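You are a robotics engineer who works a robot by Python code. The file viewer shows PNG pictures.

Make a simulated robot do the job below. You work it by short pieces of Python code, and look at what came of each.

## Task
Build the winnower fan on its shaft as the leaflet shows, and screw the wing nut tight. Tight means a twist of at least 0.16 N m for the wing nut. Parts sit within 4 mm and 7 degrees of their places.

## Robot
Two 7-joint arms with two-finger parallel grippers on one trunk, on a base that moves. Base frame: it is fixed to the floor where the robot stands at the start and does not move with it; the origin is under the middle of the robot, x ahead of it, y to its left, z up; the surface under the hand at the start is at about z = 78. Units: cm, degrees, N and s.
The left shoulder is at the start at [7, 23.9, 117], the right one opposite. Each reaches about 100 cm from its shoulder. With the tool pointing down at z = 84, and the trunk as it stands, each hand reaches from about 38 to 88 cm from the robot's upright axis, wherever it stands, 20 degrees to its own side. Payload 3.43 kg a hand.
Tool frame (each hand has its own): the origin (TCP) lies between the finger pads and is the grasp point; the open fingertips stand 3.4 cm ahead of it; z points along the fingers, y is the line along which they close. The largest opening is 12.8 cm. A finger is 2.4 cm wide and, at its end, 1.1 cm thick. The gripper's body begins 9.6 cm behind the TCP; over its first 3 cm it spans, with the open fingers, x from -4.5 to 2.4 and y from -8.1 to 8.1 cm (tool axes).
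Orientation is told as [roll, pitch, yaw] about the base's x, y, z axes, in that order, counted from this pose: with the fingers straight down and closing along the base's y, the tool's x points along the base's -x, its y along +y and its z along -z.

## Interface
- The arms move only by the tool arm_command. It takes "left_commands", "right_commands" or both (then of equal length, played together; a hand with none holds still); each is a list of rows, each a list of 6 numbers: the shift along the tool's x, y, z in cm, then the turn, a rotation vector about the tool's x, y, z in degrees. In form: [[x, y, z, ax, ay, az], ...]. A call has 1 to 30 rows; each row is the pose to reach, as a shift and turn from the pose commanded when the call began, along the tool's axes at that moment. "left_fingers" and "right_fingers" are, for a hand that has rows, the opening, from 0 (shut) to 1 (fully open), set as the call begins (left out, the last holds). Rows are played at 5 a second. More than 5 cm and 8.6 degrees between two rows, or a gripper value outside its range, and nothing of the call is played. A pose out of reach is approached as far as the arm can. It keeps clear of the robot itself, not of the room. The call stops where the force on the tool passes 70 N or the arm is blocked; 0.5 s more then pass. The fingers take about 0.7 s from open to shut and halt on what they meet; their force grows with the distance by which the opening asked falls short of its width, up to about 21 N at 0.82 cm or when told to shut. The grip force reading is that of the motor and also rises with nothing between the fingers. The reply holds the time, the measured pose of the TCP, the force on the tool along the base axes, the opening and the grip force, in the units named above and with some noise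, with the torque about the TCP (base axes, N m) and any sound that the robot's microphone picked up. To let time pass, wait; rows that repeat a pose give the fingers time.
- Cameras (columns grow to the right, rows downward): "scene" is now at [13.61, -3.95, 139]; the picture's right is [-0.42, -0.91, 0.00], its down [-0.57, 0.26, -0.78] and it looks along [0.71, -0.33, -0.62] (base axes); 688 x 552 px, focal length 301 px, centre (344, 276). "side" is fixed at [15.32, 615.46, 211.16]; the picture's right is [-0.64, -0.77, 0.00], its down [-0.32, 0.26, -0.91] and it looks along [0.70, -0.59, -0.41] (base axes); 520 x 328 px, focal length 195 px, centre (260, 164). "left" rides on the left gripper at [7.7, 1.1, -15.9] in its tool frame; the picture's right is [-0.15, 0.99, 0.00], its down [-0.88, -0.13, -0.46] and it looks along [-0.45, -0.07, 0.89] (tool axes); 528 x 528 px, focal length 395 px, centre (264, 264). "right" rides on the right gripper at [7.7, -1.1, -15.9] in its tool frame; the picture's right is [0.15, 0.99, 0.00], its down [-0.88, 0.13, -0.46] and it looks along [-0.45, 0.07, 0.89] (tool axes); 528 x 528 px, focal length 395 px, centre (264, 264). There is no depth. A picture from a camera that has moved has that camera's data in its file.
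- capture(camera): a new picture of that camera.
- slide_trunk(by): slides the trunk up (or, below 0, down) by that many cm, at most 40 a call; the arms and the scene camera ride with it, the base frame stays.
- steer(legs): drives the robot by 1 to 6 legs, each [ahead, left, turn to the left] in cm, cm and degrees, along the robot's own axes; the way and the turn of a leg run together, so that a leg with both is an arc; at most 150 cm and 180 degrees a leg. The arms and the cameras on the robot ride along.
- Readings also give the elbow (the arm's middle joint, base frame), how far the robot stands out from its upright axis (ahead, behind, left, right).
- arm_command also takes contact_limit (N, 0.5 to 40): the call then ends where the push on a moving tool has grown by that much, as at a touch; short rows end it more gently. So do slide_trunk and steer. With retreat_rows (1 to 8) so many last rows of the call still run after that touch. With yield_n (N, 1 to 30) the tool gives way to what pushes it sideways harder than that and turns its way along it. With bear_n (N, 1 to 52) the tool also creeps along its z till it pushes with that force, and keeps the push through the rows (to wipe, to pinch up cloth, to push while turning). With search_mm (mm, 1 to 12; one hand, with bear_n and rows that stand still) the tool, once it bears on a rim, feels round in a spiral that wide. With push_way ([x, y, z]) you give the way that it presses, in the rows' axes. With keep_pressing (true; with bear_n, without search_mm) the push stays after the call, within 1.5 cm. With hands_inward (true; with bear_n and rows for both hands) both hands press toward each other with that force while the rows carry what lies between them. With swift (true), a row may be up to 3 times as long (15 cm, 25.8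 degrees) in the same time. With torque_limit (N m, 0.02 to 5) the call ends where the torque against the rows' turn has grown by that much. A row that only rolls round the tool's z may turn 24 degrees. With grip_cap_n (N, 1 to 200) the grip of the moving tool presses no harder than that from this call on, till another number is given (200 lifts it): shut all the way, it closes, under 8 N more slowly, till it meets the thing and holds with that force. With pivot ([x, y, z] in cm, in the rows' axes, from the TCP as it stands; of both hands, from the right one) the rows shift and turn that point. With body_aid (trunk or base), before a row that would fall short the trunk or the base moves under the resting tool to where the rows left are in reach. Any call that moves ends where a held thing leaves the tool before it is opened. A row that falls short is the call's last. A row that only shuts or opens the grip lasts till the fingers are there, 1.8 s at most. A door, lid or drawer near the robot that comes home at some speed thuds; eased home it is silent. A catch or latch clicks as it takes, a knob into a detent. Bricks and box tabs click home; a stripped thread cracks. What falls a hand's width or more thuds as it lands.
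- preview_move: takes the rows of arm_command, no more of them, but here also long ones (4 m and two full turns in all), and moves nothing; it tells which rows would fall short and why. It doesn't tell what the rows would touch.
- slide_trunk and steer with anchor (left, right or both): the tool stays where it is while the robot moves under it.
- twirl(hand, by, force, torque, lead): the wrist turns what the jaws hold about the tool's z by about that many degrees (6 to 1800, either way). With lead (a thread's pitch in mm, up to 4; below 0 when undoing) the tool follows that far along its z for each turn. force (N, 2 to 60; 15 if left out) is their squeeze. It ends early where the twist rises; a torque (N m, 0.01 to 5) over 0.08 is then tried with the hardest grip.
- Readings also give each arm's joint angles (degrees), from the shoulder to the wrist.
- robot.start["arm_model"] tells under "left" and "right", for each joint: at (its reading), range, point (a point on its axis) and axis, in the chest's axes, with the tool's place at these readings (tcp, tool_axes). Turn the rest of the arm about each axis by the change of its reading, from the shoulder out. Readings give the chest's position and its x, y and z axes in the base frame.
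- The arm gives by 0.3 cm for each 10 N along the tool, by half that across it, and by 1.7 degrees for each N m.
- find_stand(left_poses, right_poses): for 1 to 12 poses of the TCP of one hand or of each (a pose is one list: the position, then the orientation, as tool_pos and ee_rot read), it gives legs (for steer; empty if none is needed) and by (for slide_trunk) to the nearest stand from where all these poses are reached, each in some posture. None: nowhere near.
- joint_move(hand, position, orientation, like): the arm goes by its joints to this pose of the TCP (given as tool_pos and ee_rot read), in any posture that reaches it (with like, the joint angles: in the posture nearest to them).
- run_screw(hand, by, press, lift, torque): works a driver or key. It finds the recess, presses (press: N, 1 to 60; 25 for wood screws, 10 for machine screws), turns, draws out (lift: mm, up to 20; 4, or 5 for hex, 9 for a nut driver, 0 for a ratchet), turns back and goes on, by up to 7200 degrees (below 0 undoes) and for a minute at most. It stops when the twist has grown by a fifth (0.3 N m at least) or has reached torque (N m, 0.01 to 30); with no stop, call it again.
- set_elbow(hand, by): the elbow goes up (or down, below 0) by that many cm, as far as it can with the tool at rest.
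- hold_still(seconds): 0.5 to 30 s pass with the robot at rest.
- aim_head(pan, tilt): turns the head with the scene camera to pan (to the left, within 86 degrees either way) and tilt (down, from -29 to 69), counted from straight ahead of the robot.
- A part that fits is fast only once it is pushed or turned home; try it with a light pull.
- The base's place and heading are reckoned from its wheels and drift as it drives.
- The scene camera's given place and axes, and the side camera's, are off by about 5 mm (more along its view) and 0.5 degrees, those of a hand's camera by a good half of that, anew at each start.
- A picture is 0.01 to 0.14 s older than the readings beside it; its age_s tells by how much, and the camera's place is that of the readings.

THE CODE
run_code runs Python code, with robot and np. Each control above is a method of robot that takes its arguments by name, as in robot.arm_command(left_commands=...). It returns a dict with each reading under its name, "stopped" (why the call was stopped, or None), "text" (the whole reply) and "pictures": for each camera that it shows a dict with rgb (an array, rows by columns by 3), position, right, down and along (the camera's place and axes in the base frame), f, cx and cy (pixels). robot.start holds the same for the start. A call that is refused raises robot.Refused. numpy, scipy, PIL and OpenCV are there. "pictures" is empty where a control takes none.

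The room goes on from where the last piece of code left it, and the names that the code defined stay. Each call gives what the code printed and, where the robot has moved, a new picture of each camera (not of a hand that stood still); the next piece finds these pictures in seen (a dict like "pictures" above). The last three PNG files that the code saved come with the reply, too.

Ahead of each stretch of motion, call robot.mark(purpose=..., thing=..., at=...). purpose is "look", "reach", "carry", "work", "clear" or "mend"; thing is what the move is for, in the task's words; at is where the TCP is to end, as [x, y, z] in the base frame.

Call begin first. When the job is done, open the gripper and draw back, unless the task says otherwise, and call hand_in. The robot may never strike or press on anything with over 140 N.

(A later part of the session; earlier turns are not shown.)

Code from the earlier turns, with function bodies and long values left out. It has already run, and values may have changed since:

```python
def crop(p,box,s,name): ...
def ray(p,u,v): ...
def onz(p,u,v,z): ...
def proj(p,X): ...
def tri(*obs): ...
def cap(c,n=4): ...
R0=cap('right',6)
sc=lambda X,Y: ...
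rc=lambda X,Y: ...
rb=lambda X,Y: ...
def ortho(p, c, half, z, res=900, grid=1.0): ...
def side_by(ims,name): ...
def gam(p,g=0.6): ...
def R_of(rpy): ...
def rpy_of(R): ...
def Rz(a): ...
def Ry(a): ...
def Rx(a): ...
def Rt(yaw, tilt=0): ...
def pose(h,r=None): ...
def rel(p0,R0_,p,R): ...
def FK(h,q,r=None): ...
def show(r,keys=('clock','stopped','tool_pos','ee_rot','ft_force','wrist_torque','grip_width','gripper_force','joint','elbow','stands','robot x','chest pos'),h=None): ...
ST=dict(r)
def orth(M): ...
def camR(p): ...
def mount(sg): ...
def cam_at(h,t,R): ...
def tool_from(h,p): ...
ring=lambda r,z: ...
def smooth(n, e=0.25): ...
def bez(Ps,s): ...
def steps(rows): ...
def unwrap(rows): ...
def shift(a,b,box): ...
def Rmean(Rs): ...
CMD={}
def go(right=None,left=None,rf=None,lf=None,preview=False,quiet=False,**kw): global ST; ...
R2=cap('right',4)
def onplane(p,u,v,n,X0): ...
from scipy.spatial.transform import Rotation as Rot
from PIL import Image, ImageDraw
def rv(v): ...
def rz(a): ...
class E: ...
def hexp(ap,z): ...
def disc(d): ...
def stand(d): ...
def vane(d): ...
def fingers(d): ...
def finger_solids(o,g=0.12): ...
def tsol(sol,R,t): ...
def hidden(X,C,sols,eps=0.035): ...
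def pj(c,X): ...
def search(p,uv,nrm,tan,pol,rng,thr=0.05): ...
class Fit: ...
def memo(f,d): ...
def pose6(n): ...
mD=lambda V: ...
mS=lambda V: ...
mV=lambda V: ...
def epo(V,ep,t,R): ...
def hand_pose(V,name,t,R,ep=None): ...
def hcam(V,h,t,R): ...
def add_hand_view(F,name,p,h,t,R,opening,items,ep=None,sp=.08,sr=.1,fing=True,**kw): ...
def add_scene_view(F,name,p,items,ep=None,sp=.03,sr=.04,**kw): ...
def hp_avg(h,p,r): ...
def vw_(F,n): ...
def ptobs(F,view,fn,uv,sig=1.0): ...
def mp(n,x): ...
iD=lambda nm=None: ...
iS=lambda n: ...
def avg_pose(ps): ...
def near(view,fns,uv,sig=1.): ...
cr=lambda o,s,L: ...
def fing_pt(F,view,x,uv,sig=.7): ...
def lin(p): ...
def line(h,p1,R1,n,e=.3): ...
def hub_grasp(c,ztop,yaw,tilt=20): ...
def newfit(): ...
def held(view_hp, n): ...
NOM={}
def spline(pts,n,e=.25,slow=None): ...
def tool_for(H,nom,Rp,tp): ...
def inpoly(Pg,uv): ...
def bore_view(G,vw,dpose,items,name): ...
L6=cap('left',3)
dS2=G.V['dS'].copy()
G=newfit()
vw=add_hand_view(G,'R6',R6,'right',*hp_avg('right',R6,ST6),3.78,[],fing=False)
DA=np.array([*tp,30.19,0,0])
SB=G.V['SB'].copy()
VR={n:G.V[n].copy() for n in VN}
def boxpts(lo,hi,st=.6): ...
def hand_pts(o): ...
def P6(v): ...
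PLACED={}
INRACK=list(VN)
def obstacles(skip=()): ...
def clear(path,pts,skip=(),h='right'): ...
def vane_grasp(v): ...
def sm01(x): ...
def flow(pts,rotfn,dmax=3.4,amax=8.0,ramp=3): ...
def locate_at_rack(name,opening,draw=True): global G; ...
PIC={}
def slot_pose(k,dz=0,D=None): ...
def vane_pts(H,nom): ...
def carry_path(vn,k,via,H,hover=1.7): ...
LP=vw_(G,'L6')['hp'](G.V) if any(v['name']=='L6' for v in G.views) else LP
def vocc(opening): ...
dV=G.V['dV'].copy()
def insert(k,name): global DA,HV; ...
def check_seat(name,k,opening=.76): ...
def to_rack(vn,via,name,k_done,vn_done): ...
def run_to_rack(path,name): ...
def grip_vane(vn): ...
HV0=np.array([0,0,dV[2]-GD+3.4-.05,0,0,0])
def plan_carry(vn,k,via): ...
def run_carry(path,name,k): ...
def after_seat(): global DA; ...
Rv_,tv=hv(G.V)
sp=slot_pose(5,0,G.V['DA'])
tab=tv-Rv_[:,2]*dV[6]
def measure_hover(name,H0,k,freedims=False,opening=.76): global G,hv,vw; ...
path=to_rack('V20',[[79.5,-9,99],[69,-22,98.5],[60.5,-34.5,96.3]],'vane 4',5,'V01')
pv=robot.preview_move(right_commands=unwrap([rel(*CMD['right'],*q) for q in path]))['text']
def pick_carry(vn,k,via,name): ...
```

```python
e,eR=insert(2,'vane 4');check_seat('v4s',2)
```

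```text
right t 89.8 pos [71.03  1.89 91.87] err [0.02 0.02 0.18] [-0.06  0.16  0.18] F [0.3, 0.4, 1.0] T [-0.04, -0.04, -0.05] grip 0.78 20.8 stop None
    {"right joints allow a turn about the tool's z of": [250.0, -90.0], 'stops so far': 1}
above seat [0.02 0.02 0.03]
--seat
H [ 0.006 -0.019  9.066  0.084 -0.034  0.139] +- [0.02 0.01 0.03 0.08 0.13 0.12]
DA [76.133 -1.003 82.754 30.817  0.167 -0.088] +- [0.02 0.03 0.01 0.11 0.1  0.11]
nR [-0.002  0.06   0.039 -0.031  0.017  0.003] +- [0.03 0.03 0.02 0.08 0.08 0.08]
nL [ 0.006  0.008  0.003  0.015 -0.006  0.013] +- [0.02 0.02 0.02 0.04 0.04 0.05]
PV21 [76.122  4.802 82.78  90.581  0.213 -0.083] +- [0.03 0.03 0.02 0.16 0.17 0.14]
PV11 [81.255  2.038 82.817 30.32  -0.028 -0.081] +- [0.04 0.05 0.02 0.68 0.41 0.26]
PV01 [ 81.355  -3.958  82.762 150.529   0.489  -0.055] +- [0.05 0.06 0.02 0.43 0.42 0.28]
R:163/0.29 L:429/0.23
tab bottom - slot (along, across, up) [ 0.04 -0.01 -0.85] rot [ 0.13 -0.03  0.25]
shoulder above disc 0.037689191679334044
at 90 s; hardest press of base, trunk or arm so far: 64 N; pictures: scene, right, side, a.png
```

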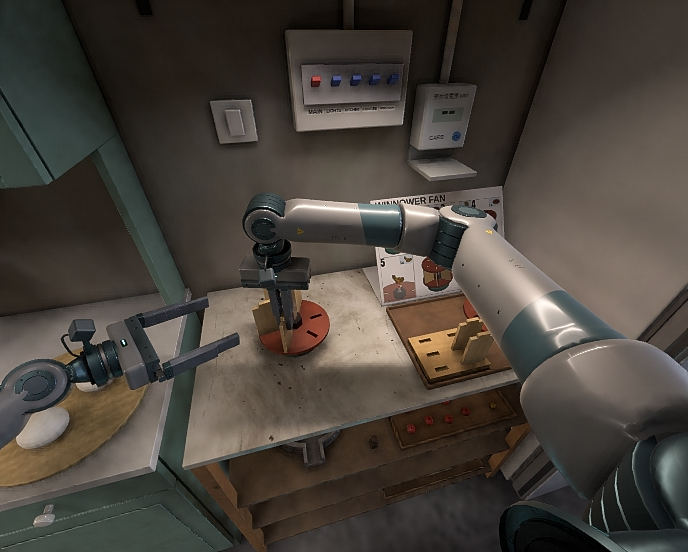

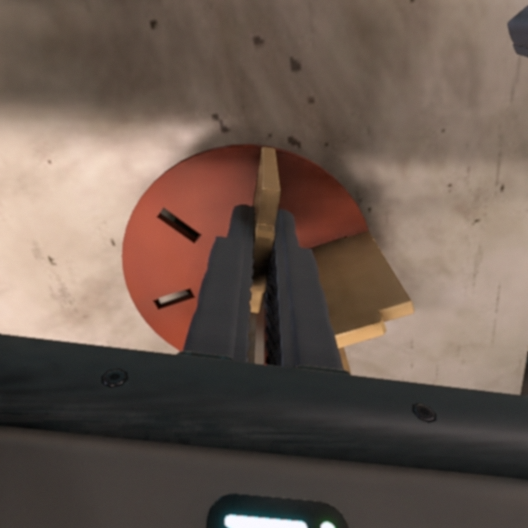

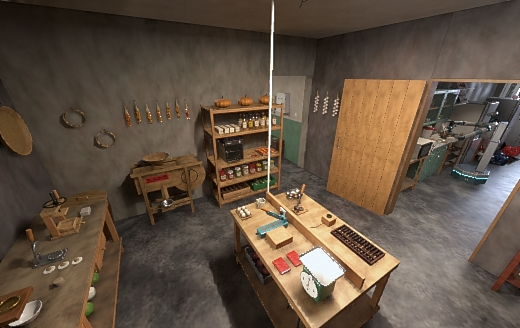

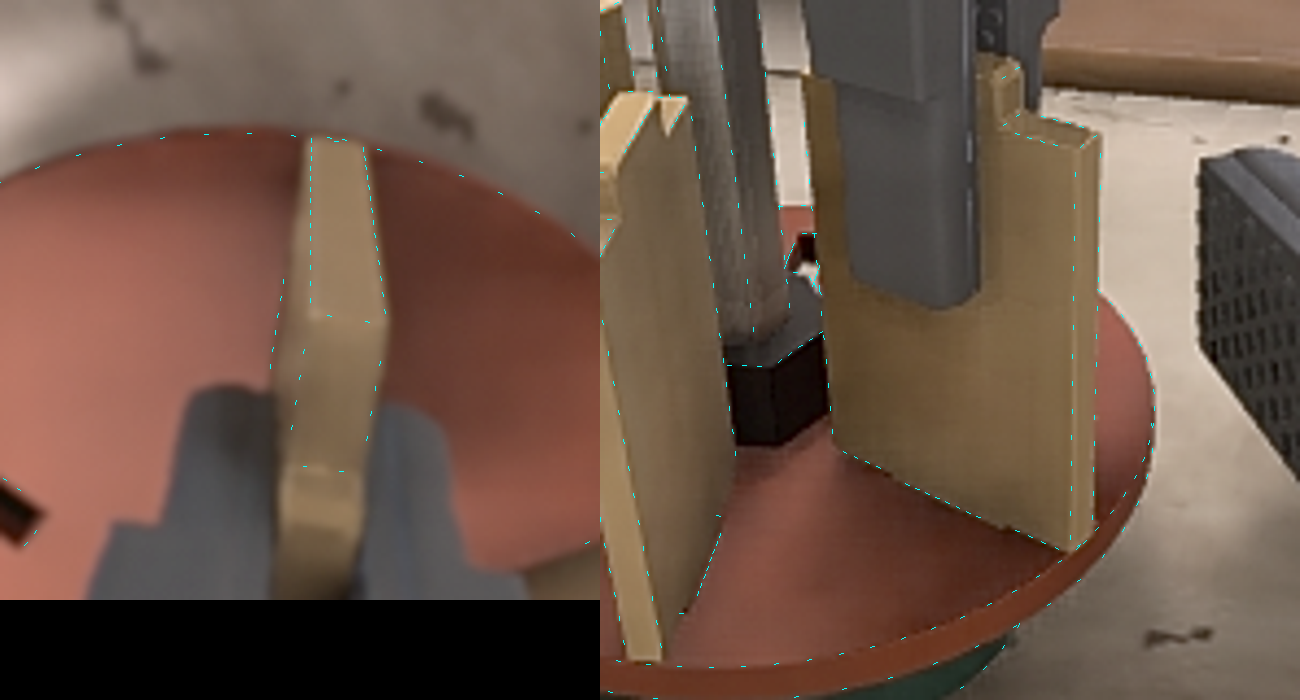

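```python
after_seat()
path=to_rack('V10',[[69,-3.5,98.5],[62,-19,98],[55.8,-33.5,96.3]],'vane 5',2,'V20')
pv=robot.preview_move(right_commands=unwrap([rel(*CMD['right'],*q) for q in path]))['text'];print(pv)
assert 'every row' in pv
run_to_rack(path,'vane 5')
for n in INRACK: G.par[n][2][3:]=[.5,.7,.7]
G.run((1.5,1.5));G.report(INRACK)
```

```text
19
0.7V20 0.7V20 0.7V20 0.7V20 1.3V20 2.4V20 4.3V20 6.7V20 9.4V21 11.8sta 11.8sta 11.2V10 8.7V10 5.7V10 4.2V10 3.3V10 2.6V10 1.8V10 1.5V10
every row is in reach
right t 95.2 pos [ 54.26 -36.65  94.71] err [0.23 0.13 0.19] [0.23 0.16 0.13] F [0.1, -0.4, -0.5] T [-0.02, -0.04, 0.01] grip 2.23 0.1 stop None
    {"right joints allow a turn about the tool's z of": [210.0, -120.0], 'stops so far': 1}
[24.31, -53.29, 116.52] [80.5, 83.5, -77.4, 118.9, -89.3, 93.1, -44.6]
nRvane 5 [ 0.23   0.105 -0.013  0.053 -0.135 -0.057] +- [0.02 0.03 0.06 0.09 0.08 0.09]
Rvane 5:141/0.25
hand - cmd [0.38 0.17 0.08] [ 0.21 -0.12  0.04]
V00 [ 49.926 -36.045  79.822  79.363  -0.088  -0.123] +- [0.02 0.03 0.02 0.2  0.25 0.2 ]
V10 [ 54.103 -36.839  79.823  80.12   -0.399  -0.485] +- [0.02 0.03 0.02 0.16 0.31 0.14]
Rvane 5:141/0.23
at 95 s; hardest press of base, trunk or arm so far: 64 N; pictures: scene, right, side, a.png
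```

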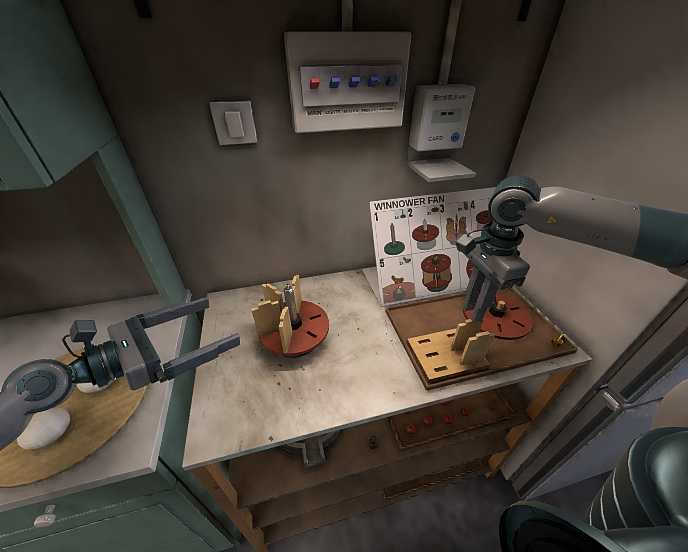

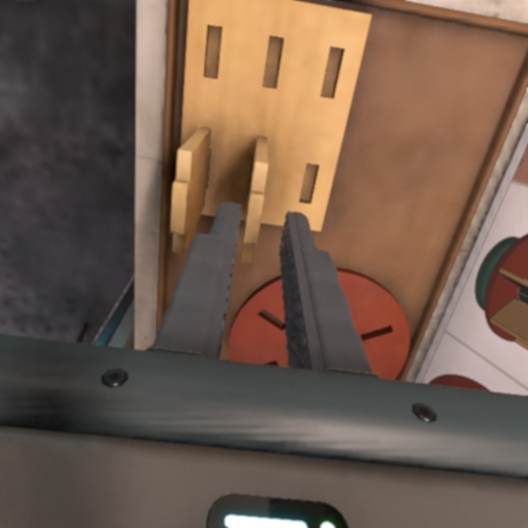

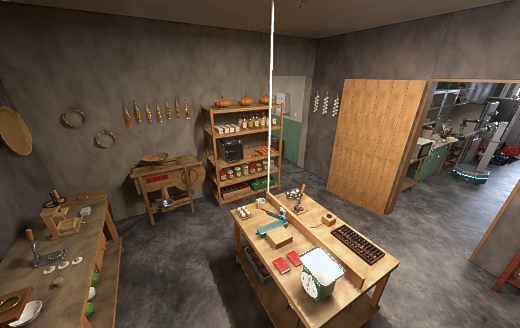

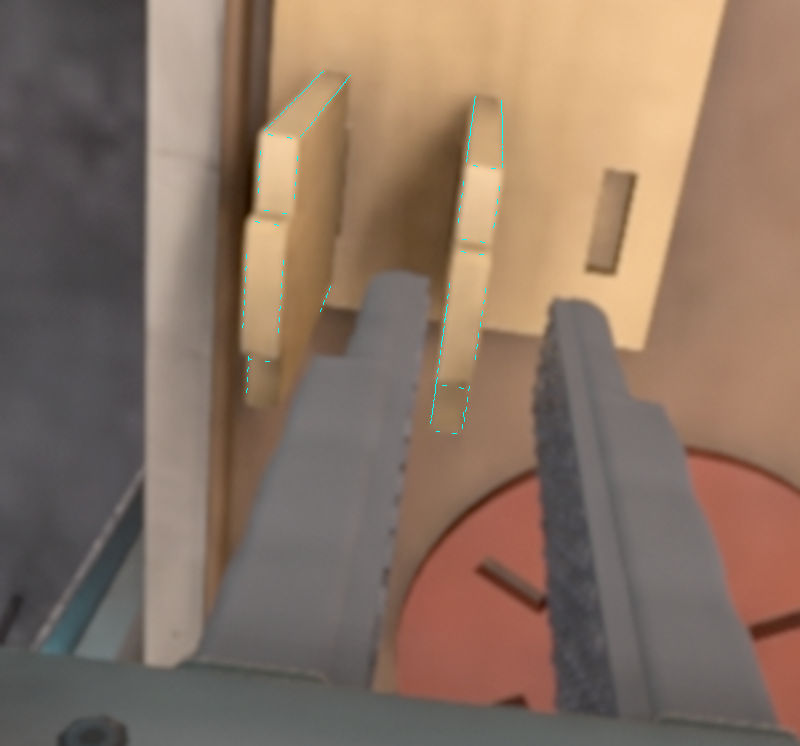

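```python
def held_vane():
    p=cap('right',4);K=newfit();K.add('dV',dV,0);NOM['H']=NOM['HV'];K.add('H',HV0,[.2,.02,.12,.15,.35,.2])
    v=add_hand_view(K,'R',p,'right',*CMD['right'],.76,[],fing=False,sp=1e-3,sr=1e-3);v['items']=[(mV,held(v['hp'],'H'),['vsh','vside','vlowend','vtop'])]
    v['occ']=lambda V:tsol(finger_solids(1.01,.08),*v['hp'](V)[::-1])
    K.run((3,2,1.5,1.5));K.report(['H']);return K.V['H'].copy()
def pick_carry(vn,k,via,name):
    for n in INRACK: VR[n]=G.V[n].copy()
    grip_vane(vn)
    assert .6<ST['right_grip_width']<.9
    Hh=held_vane()
    path=plan_carry(vn,k,via)
    pv=robot.preview_move(right_commands=unwrap([rel(*CMD['right'],*q) for q in path]))['text'];print(pv)
    assert 'every row' in pv
    robot.mark(purpose='carry',thing=name,at=list(map(float,path[-1][0])))
    r=go(right=path);measure_hover(name,Hh,k)
pick_carry('V10',3,[[55.2,-31.8,85],[62,-18,87.3],[68.5,-7,87.5]],'vane 5')
```

```text
{"right joints allow a turn about the tool's z of": [210.0, -120.0], 'stops so far': 1}
[0.2, 1.0, 0.1] None
right t 97.3 pos [ 53.84 -36.91  89.09] err [-0.2  -0.12  0.17] [-0.3   0.05  0.08] F [0.1, 0.7, -0.3] T [0.02, -0.01, 0.01] grip 0.77 20.5 stop None
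    {'left_mean force': [-0.08, -0.27, -0.01], 'right_mean force': [-0.09, 0.26, 0.25], "right joints allow a turn about the tool's z of": [210.0, -120.0], 'stops so far': 1}
H [0.058 0.007 9.056 0.032 0.071 0.008] +- [0.03 0.01 0.08 0.08 0.17 0.14]
R:58/0.39
16
1.5V00 1.5V00 2.3V00 2.4V00 2.8V00 4.2V00 6.6V00 9.8V00 9.4dis 6.1dis 4.4dis 3.9dis 3.4dis 1.5dis 0.9dis 0.8dis
every row is in reach
right t 101.6 pos [70.74 -4.02 93.5 ] err [-0.33  0.    0.01] [-0.36  0.02  0.38] F [-0.6, 0.4, -0.5] T [-0.01, 0.02, -0.02] grip 0.77 21.2 stop None
    {"right joints allow a turn about the tool's z of": [140.0, -200.0], 'stops so far': 1}
H [ 0.004  0.008  9.24   0.018  0.237 -0.029] +- [0.02 0.01 0.03 0.09 0.13 0.14]
DA [76.134 -1.034 82.744 30.569  0.033 -0.183] +- [0.02 0.02 0.01 0.13 0.1  0.11]
nR [ 0.004  0.022 -0.027  0.07   0.095  0.043] +- [0.02 0.02 0.02 0.07 0.07 0.07]
nL [ 0.006 -0.009 -0.01   0.015 -0.008 -0.002] +- [0.02 0.02 0.02 0.04 0.04 0.04]
PV21 [76.125  4.806 82.784 90.733  0.121 -0.166] +- [0.03 0.03 0.01 0.13 0.16 0.13]
PV11 [81.287  2.019 82.808 31.124 -0.056 -0.223] +- [0.03 0.03 0.01 0.47 0.18 0.2 ]
PV01 [ 81.341  -3.981  82.769 150.473   0.04   -0.273] +- [0.03 0.03 0.01 0.13 0.19 0.15]
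PV20 [ 70.963   1.933  82.77  151.321   0.442  -0.054] +- [0.02 0.02 0.01 0.13 0.11 0.13]
R:357/0.29 L:503/0.30
tab bottom - slot (along, across, up) [-0.2   0.14  0.59] rot [-0.05 -0.06  0.59]
at 102 s; hardest press of base, trunk or arm so far: 64 N; pictures: scene, right, side, a.png
```

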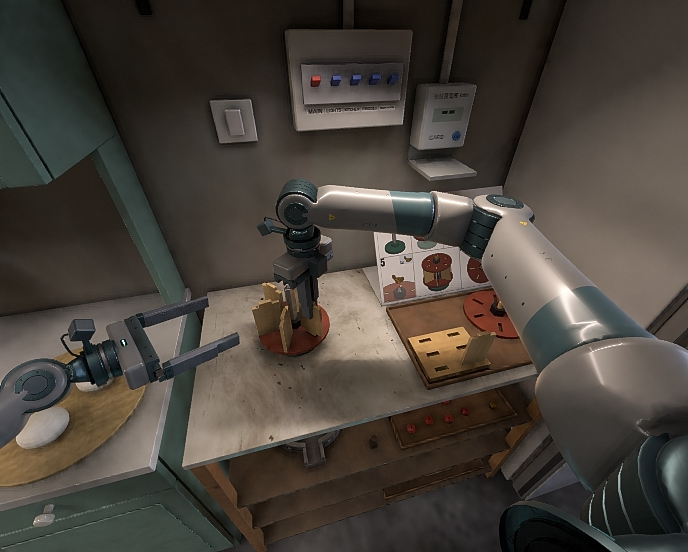

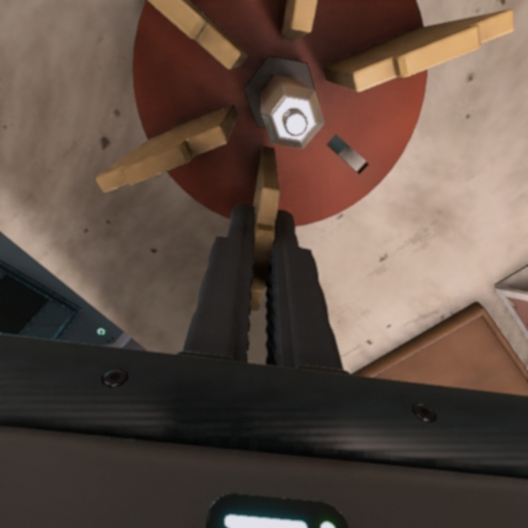

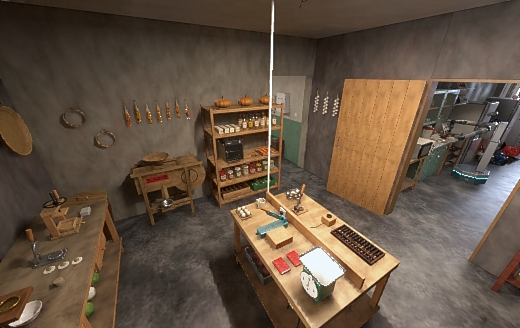

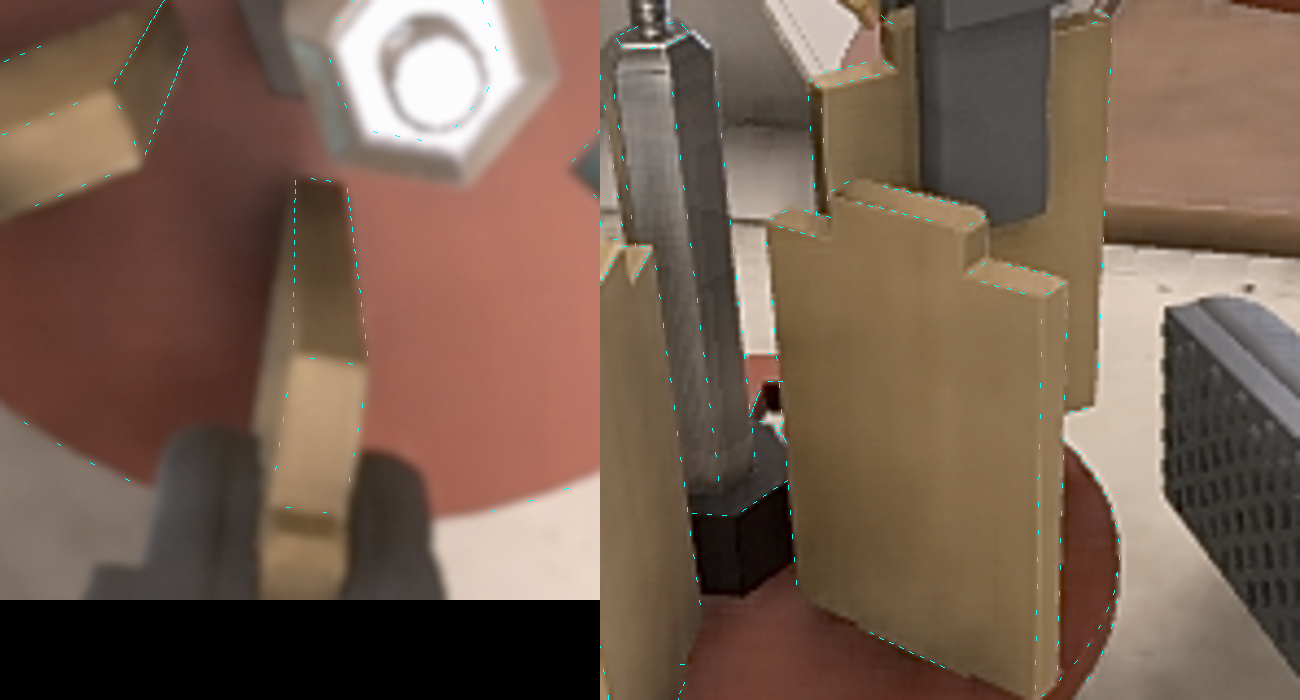

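```python
e,eR=insert(3,'vane 5');check_seat('v5s',3)
```

```text
right t 103.2 pos [71.07 -4.09 91.88] err [-0.01 -0.08  0.06] [-0.1   0.01 -0.14] F [0.1, 0.0, 2.3] T [0.04, -0.04, 0.03] grip 0.77 20.5 stop None
    {"right joints allow a turn about the tool's z of": [140.0, -200.0], 'stops so far': 1}
above seat [-0.01 -0.08 -0.09]
--seat
H [ 0.02   0.004  9.228  0.028  0.284 -0.153] +- [0.02 0.01 0.03 0.1  0.15 0.14]
DA [76.133 -1.019 82.736 30.52   0.019 -0.223] +- [0.02 0.02 0.01 0.12 0.1  0.11]
nR [ 0.051  0.01   0.096 -0.07   0.016 -0.066] +- [0.02 0.02 0.02 0.07 0.06 0.07]
nL [ 0.001 -0.011 -0.011 -0.    -0.001  0.011] +- [0.02 0.02 0.02 0.04 0.04 0.04]
PV21 [76.098  4.858 82.783 90.749  0.172 -0.131] +- [0.03 0.03 0.01 0.13 0.16 0.14]
PV11 [81.303  1.992 82.816 31.379 -0.573 -0.537] +- [0.03 0.03 0.01 0.45 0.14 0.17]
PV01 [ 81.339  -3.956  82.785 150.594  -0.156  -0.176] +- [0.03 0.03 0.01 0.13 0.19 0.15]
PV20 [ 70.953   1.929  82.777 151.464   0.201  -0.003] +- [0.02 0.02 0.01 0.13 0.11 0.13]
R:347/0.29 L:491/0.31
tab bottom - slot (along, across, up) [-0.   -0.07 -0.81] rot [-0.13  0.03  0.01]
shoulder above disc 0.061818640382171
at 103 s; hardest press of base, trunk or arm so far: 64 N; pictures: scene, right, side, a.png
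```

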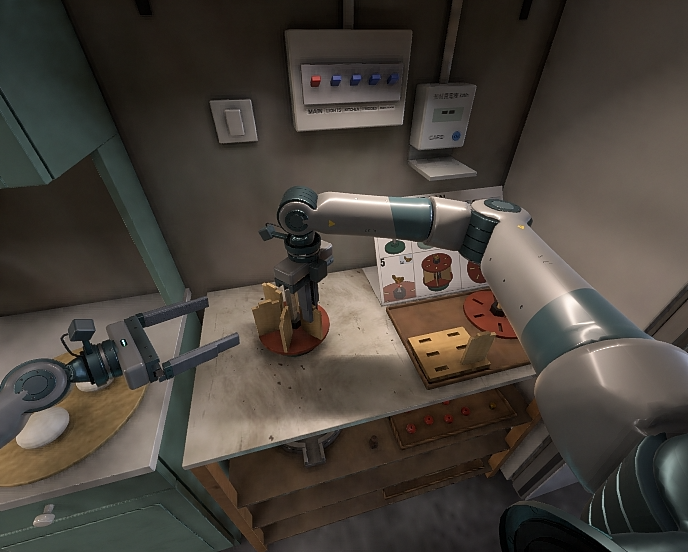

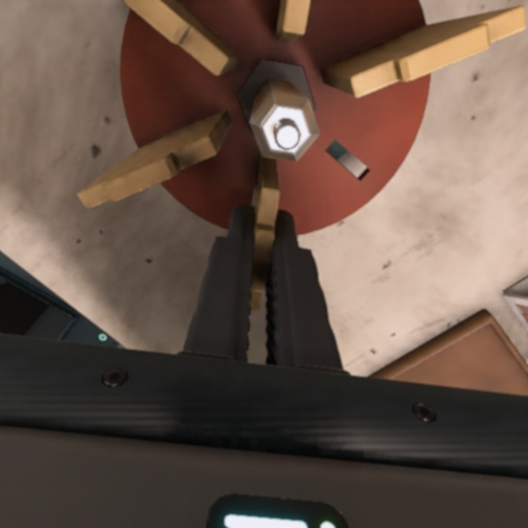

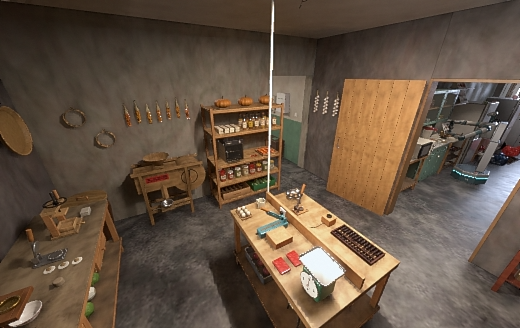

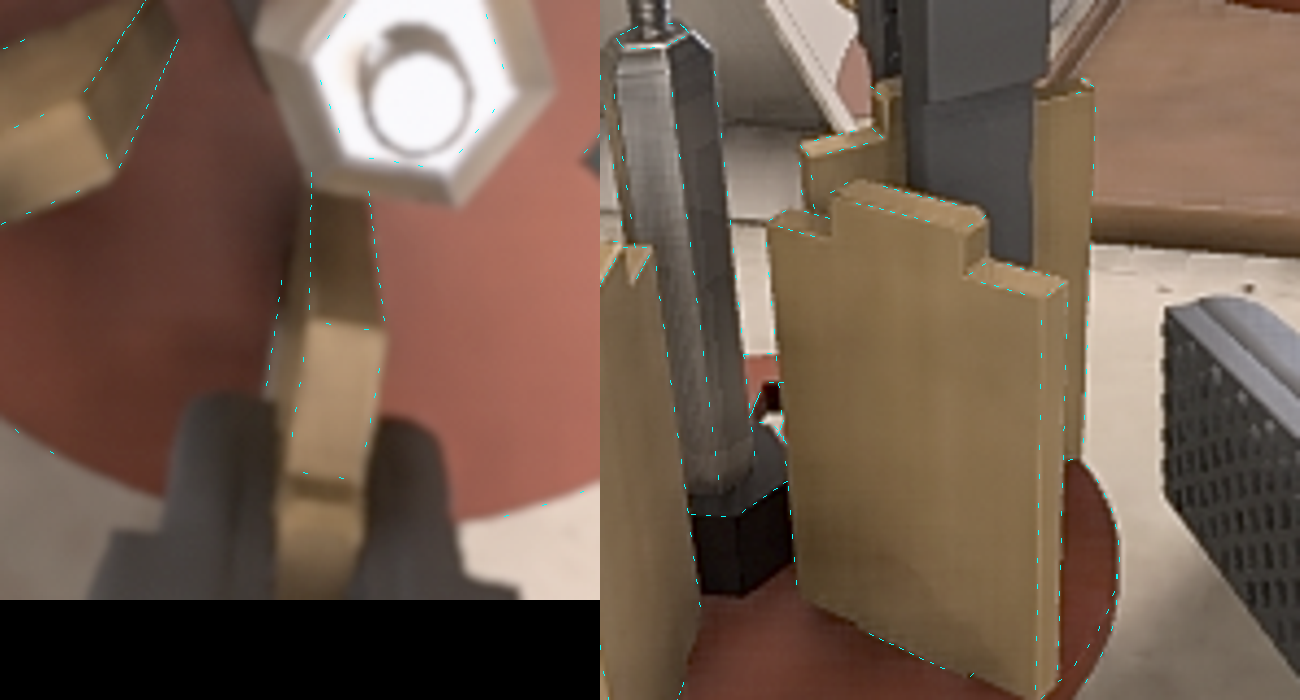

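```python
after_seat()
path=to_rack('V00',[[68,-8.5,98.5],[59.5,-21,98],[52,-33,96.3]],'vane 6',3,'V10')
pv=robot.preview_move(right_commands=unwrap([rel(*CMD['right'],*q) for q in path]))['text'];print(pv)
assert 'every row' in pv
run_to_rack(path,'vane 6')
```

```text
18
0.7V10 0.7V10 0.7V10 0.7V10 1.3V10 2.4V10 3.5V10 4.8V10 7.1V10 9.5V10 10.4V00 8.0V00 5.3V00 4.0V00 3.4V00 2.6V00 1.8V00 1.5V00
every row is in reach
right t 108.4 pos [ 49.8  -36.02  94.56] err [-0.11  0.01  0.04] [-0.02 -0.1  -0.16] F [-0.1, 0.1, 0.0] T [-0.06, -0.02, 0.03] grip 2.24 0.0 stop None
    {"right joints allow a turn about the tool's z of": [210.0, -130.0], 'stops so far': 1}
[20.57, -53.66, 116.98] [77.7, 88.8, -75.3, 126.6, -89.1, 91.9, -41.6]
nRvane 6 [ 0.058  0.045  0.017  0.    -0.074 -0.016] +- [0.03 0.04 0.07 0.1  0.09 0.09]
Rvane 6:71/0.29
hand - cmd [0.01 0.03 0.02] [-0.02 -0.18 -0.15]
at 108 s; hardest press of base, trunk or arm so far: 64 N; pictures: scene, right, side, a.png
```

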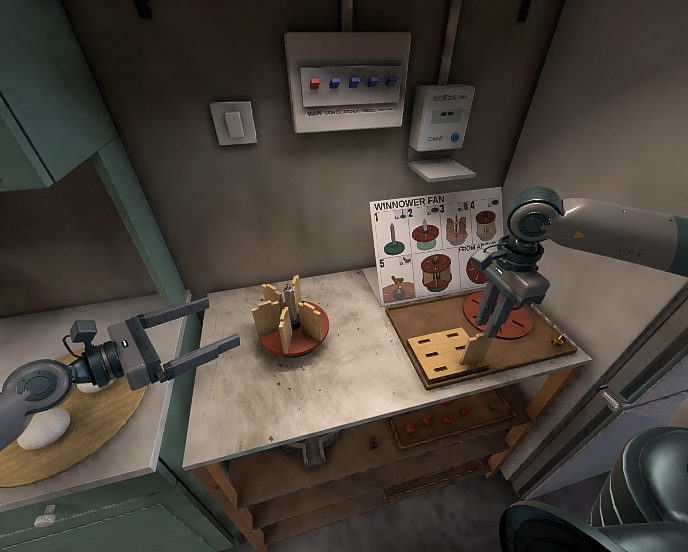

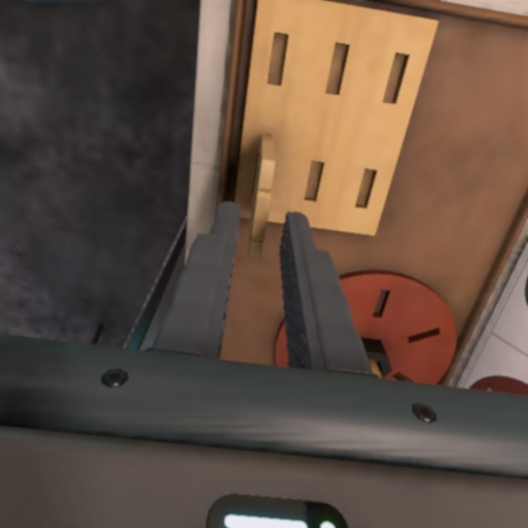

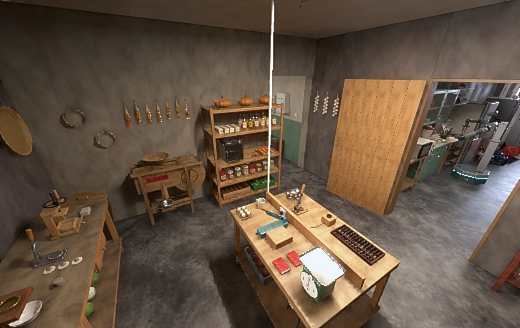

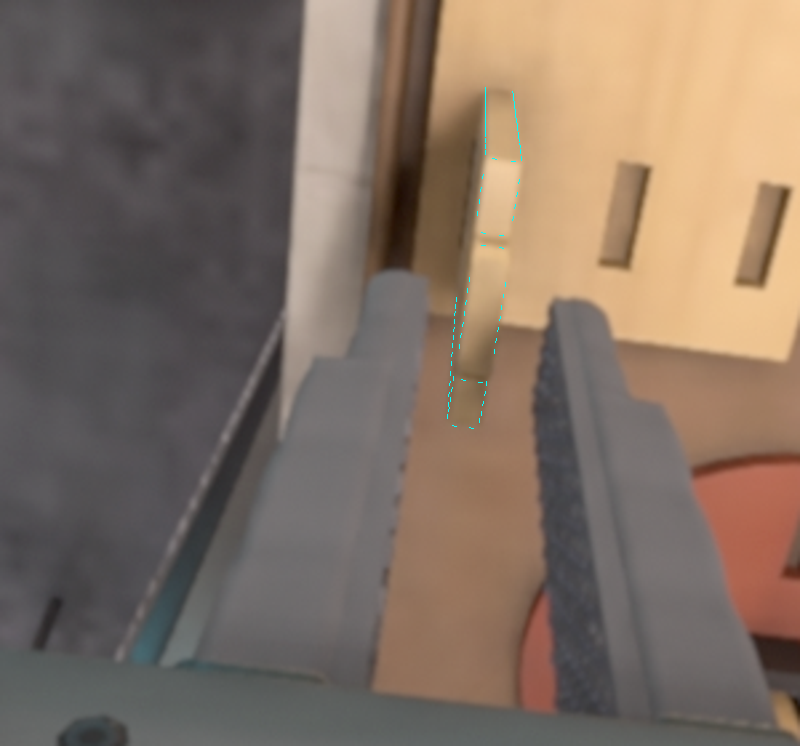

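```python
VR['V00']=G.V['V00'].copy()
grip_vane('V00');Hh=held_vane()
path=plan_carry('V00',4,[[52,-31.8,85],[65,-21,87.3],[75.2,-13.5,87.5],[76.2,-9,87]])
print(robot.preview_move(right_commands=unwrap([rel(*CMD['right'],*q) for q in path]))['text'])
```

```text
{"right joints allow a turn about the tool's z of": [210.0, -130.0], 'stops so far': 1}
[-1.1, 0.8, -0.3] None
right t 110.6 pos [ 49.79 -35.94  88.95] err [-0.13  0.11  0.03] [ 0.04  0.2  -0.13] F [-0.1, 0.2, -0.6] T [0.01, 0.0, 0.01] grip 0.76 21.2 stop None
    {'left_mean force': [-0.02, 0.17, 0.22], 'right_mean force': [0.15, 0.01, 0.44], "right joints allow a turn about the tool's z of": [210.0, -130.0], 'stops so far': 1}
H [-0.003 -0.001  9.05   0.093 -0.069 -0.247] +- [0.03 0.01 0.07 0.08 0.17 0.13]
R:53/0.19
17
23.4V10 23.4V10 22.0V10 19.4V10 16.6V10 14.7V10 13.6V10 11.8V10 8.9V10 8.2dis 5.4dis 4.4dis 3.9dis 3.5dis 1.5dis 0.9dis 0.8dis
every row is in reach
at 111 s; hardest press of base, trunk or arm so far: 64 N; pictures: scene, right, side
```

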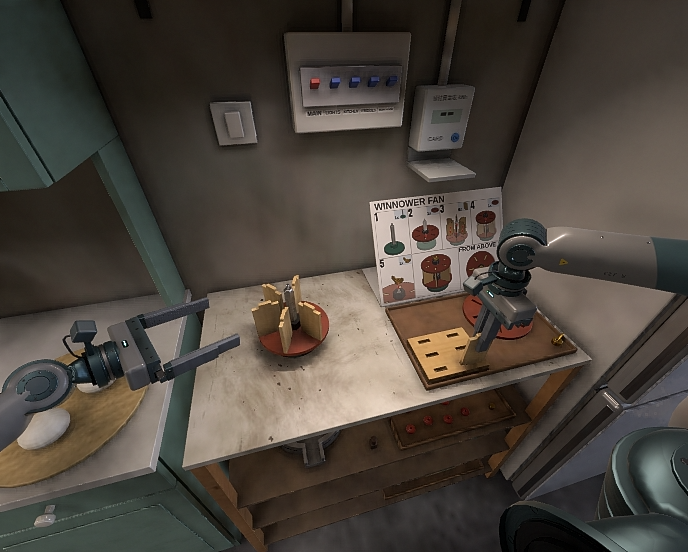

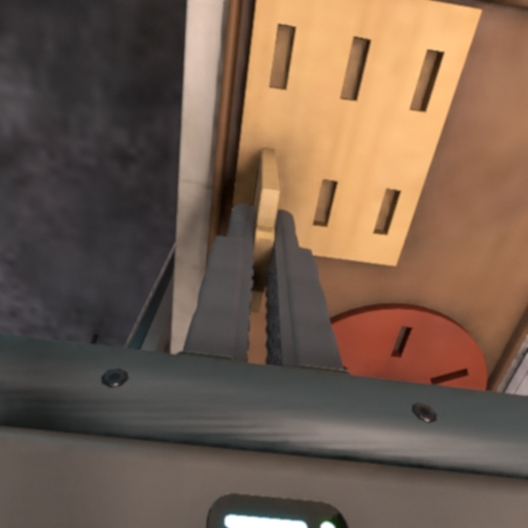

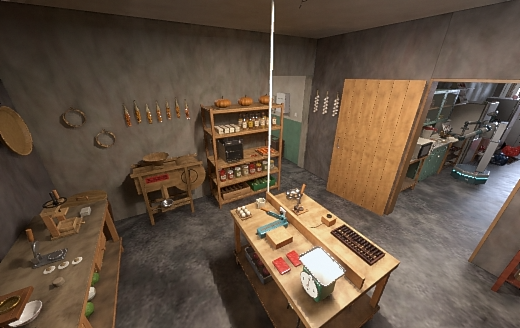

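```python
robot.mark(purpose='carry',thing='vane 6',at=list(map(float,path[-1][0])))
r=go(right=path);measure_hover('vane 6',Hh,4)
```

```text
right t 115.3 pos [76.1  -7.   93.34] err [-0.09 -0.09 -0.14] [-0.    0.2  -0.22] F [-0.3, 0.4, 0.0] T [0.01, 0.03, -0.01] grip 0.76 20.6 stop None
    {"right joints allow a turn about the tool's z of": [210.0, -130.0], 'stops so far': 1}
H [-0.019 -0.006  9.035  0.098 -0.007 -0.339] +- [0.03 0.01 0.04 0.08 0.18 0.13]
DA [76.145 -1.017 82.729 29.384 -0.001 -0.231] +- [0.02 0.02 0.01 0.24 0.11 0.11]
nR [-0.063  0.041 -0.053 -0.056  0.019 -0.026] +- [0.02 0.02 0.02 0.08 0.06 0.07]
nL [ 0.004 -0.013 -0.021  0.03  -0.047  0.007] +- [0.02 0.02 0.02 0.04 0.04 0.04]
PV21 [76.108  4.86  82.779 90.748  0.244 -0.133] +- [0.02 0.03 0.01 0.15 0.17 0.11]
PV11 [81.261  2.054 82.801 30.088  0.128 -0.151] +- [0.03 0.02 0.01 0.12 0.11 0.16]
PV01 [ 81.343  -3.948  82.797 151.151  -0.225  -0.289] +- [0.04 0.03 0.01 0.14 0.18 0.2 ]
PV20 [ 70.968   1.949  82.781 151.298   0.329  -0.128] +- [0.02 0.03 0.01 0.21 0.13 0.13]
PV10 [71.088 -4.061 82.762 30.351  0.032  0.172] +- [0.03 0.03 0.01 0.15 0.2  0.12]
R:423/0.28 L:515/0.34
tab bottom - slot (along, across, up) [0.01 0.09 0.7 ] rot [0.23 0.07 1.31]
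at 115 s; hardest press of base, trunk or arm so far: 64 N; pictures: scene, right, side, a.png
```

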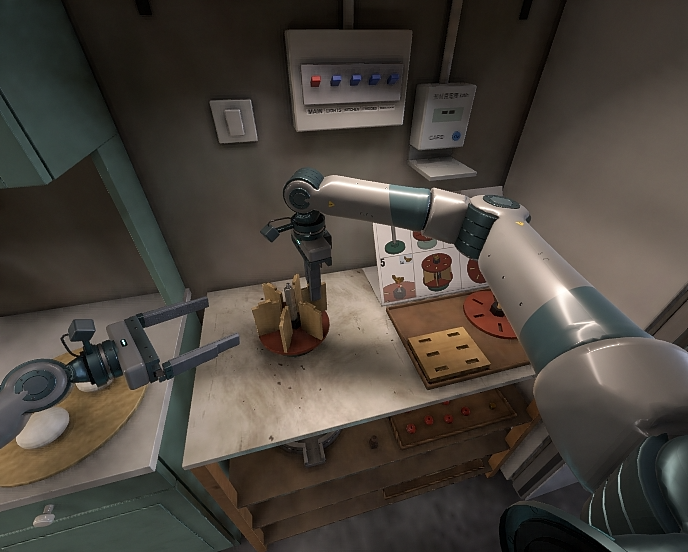

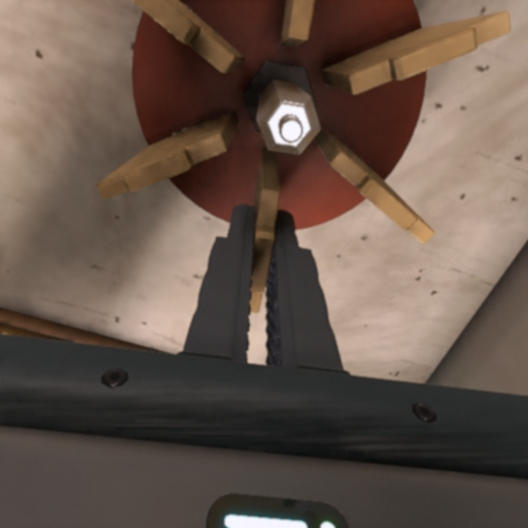

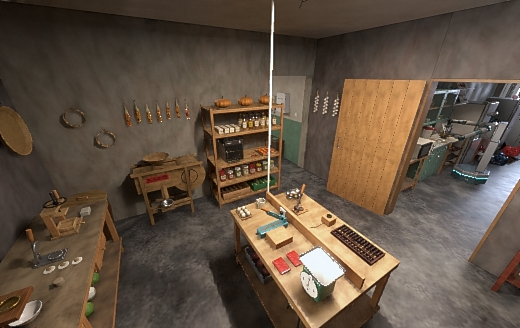

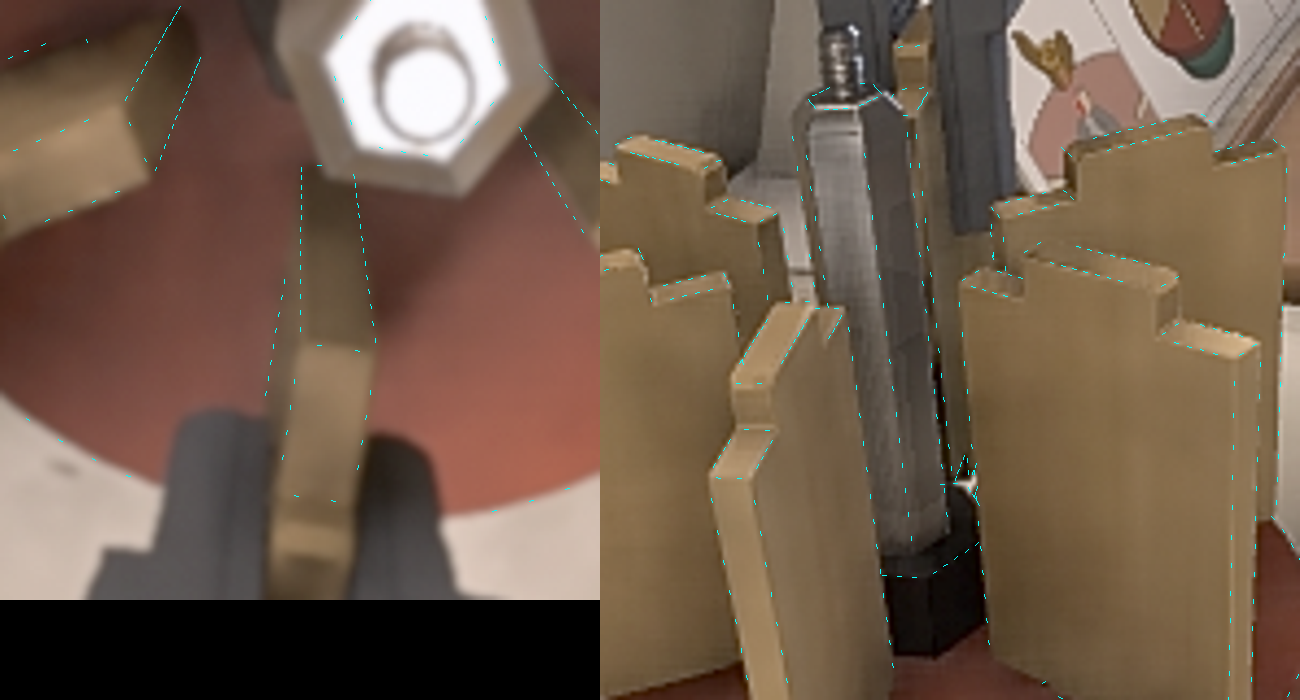

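```python
G.par['DA'][0][3]=G.par['DA'][1][3]=30.57;G.par['DA'][2][3]=.03
G.run((1.5,1.5));G.report(['H','DA','nR'])
Rv_,tv=hv(G.V);sp=slot_pose(4,0,G.V['DA']);tab=tv-Rv_[:,2]*dV[6]
print(rz(sp[3]).T@(tab-sp[:3]),Rot.from_matrix(rz(sp[3]).T@Rv_).as_rotvec(degrees=True))
e,eR=insert(4,'vane 6');check_seat('v6s',4)
```

```text
H [-0.035 -0.003  9.075  0.096 -0.022 -0.339] +- [0.03 0.01 0.04 0.08 0.18 0.13]
DA [76.145 -1.013 82.735 30.569  0.016 -0.246] +- [0.02 0.02 0.01 0.03 0.11 0.11]
nR [-0.062  0.042 -0.054 -0.072  0.013 -0.015] +- [0.02 0.02 0.02 0.08 0.06 0.07]
R:411/0.28 L:509/0.35
[-0.01  0.2   0.65] [0.22 0.1  0.14]
right t 116.9 pos [76.35 -7.1  91.85] err [ 0.16 -0.22  0.19] [-0.12  0.2   0.07] F [-0.3, -1.7, 2.3] T [-0.02, 0.06, 0.02] grip 0.76 20.9 stop None
    {"right joints allow a turn about the tool's z of": [210.0, -130.0], 'stops so far': 1}
above seat [ 0.16 -0.22  0.04]
--seat
H [-0.061  0.003  9.142  0.052 -0.026 -0.465] +- [0.04 0.01 0.05 0.1  0.2  0.14]
DA [76.157 -1.038 82.729 30.149  0.021 -0.296] +- [0.02 0.02 0.01 0.24 0.11 0.11]
nR [0.017 0.071 0.101 0.042 0.099 0.038] +- [0.02 0.02 0.02 0.08 0.06 0.07]
nL [ 0.006  0.003  0.004  0.02  -0.028 -0.001] +- [0.02 0.02 0.02 0.04 0.04 0.04]
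PV21 [76.068  4.953 82.773 90.657  0.763  0.318] +- [0.02 0.03 0.01 0.16 0.2  0.12]
PV11 [81.28   2.004 82.784 29.831  0.27  -0.042] +- [0.03 0.02 0.01 0.12 0.11 0.16]
PV01 [ 81.347  -3.988  82.792 150.802  -0.058  -0.273] +- [0.03 0.03 0.01 0.13 0.18 0.19]
PV20 [ 70.964   1.91   82.78  151.19    0.28    0.144] +- [0.02 0.03 0.01 0.21 0.13 0.12]
PV10 [71.093 -4.096 82.779 30.143  0.087  0.115] +- [0.03 0.03 0.01 0.14 0.19 0.13]
R:379/0.31 L:495/0.33
tab bottom - slot (along, across, up) [-0.05 -0.08 -0.9 ] rot [0.22 0.02 0.61]
shoulder above disc -0.01277907462075234
at 117 s; hardest press of base, trunk or arm so far: 64 N; pictures: scene, right, side, a.png
```

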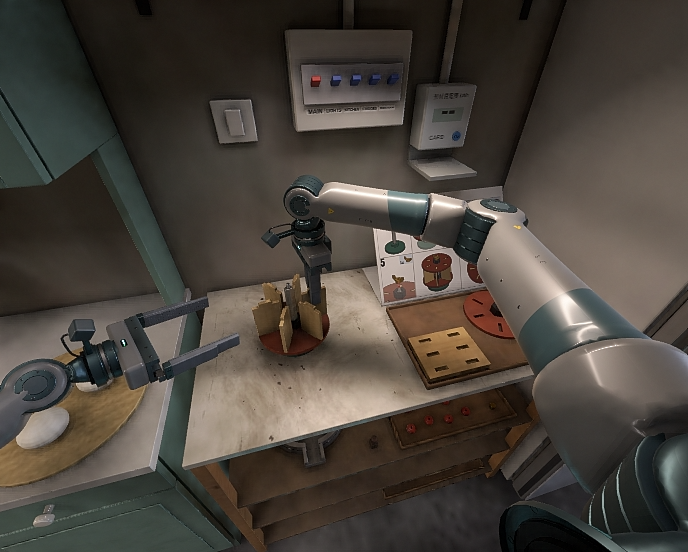

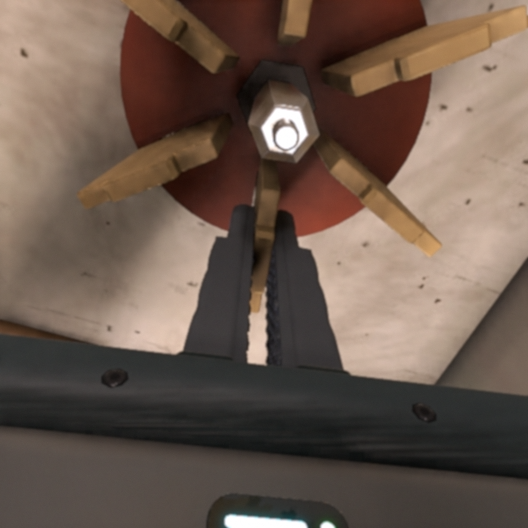

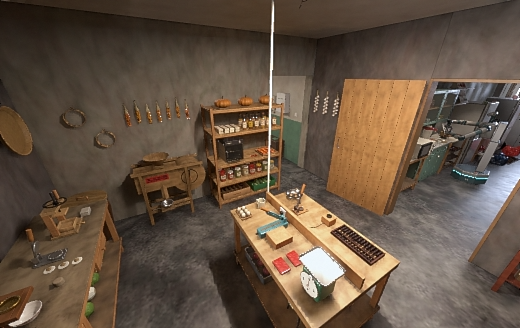

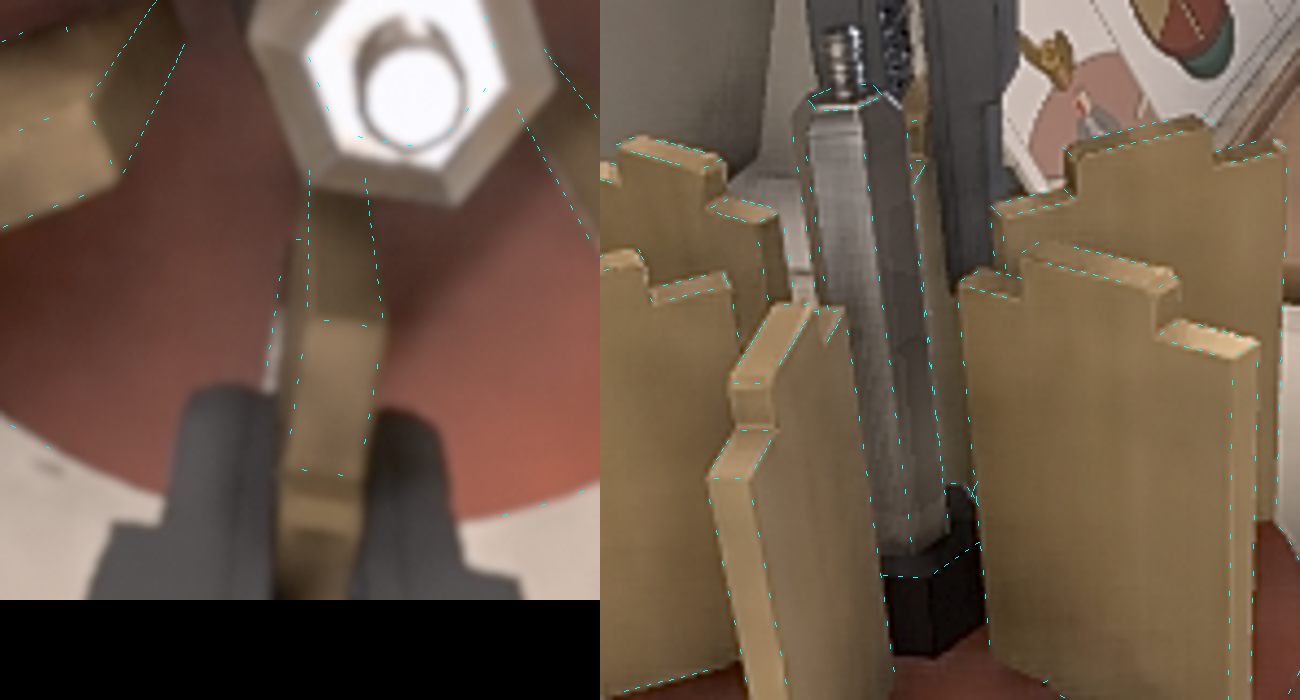

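```python
after_seat();DA[3]=30.5;PLACED['V00']=slot_pose(4)
K=newfit();best=None
def rview(K,n,vn):
    gp,gR=vane_grasp(VR[vn]);t,R=tool_from('right',PIC[n]);return add_hand_view(K,n,PIC[n],'right',t,R,2.24,[(mD,pose6('D2'),['rim','slot','hub'])],fing=False,sp=.12,sr=.12)
ims=[]
for n in ('Rvane 4','Rvane 5','Rvane 6'): ims.append(ortho(gam(PIC[n],.8),(59.5,-54.5),11,79.35,500,2))
side_by(ims,'a.png')
side_by([ortho(gam(R0,.8),(46,-61.2),4,79.5,500,1),ortho(gam(R2,.8),(46,-61.2),4,79.5,500,1),Image.fromarray(gam(L6,.8)['rgb']).crop((488,60,528,100)).resize((500,500),Image.BICUBIC)],'b.png')
```

```text
at 117 s; hardest press of base, trunk or arm so far: 64 N; pictures: a.png, b.png
```

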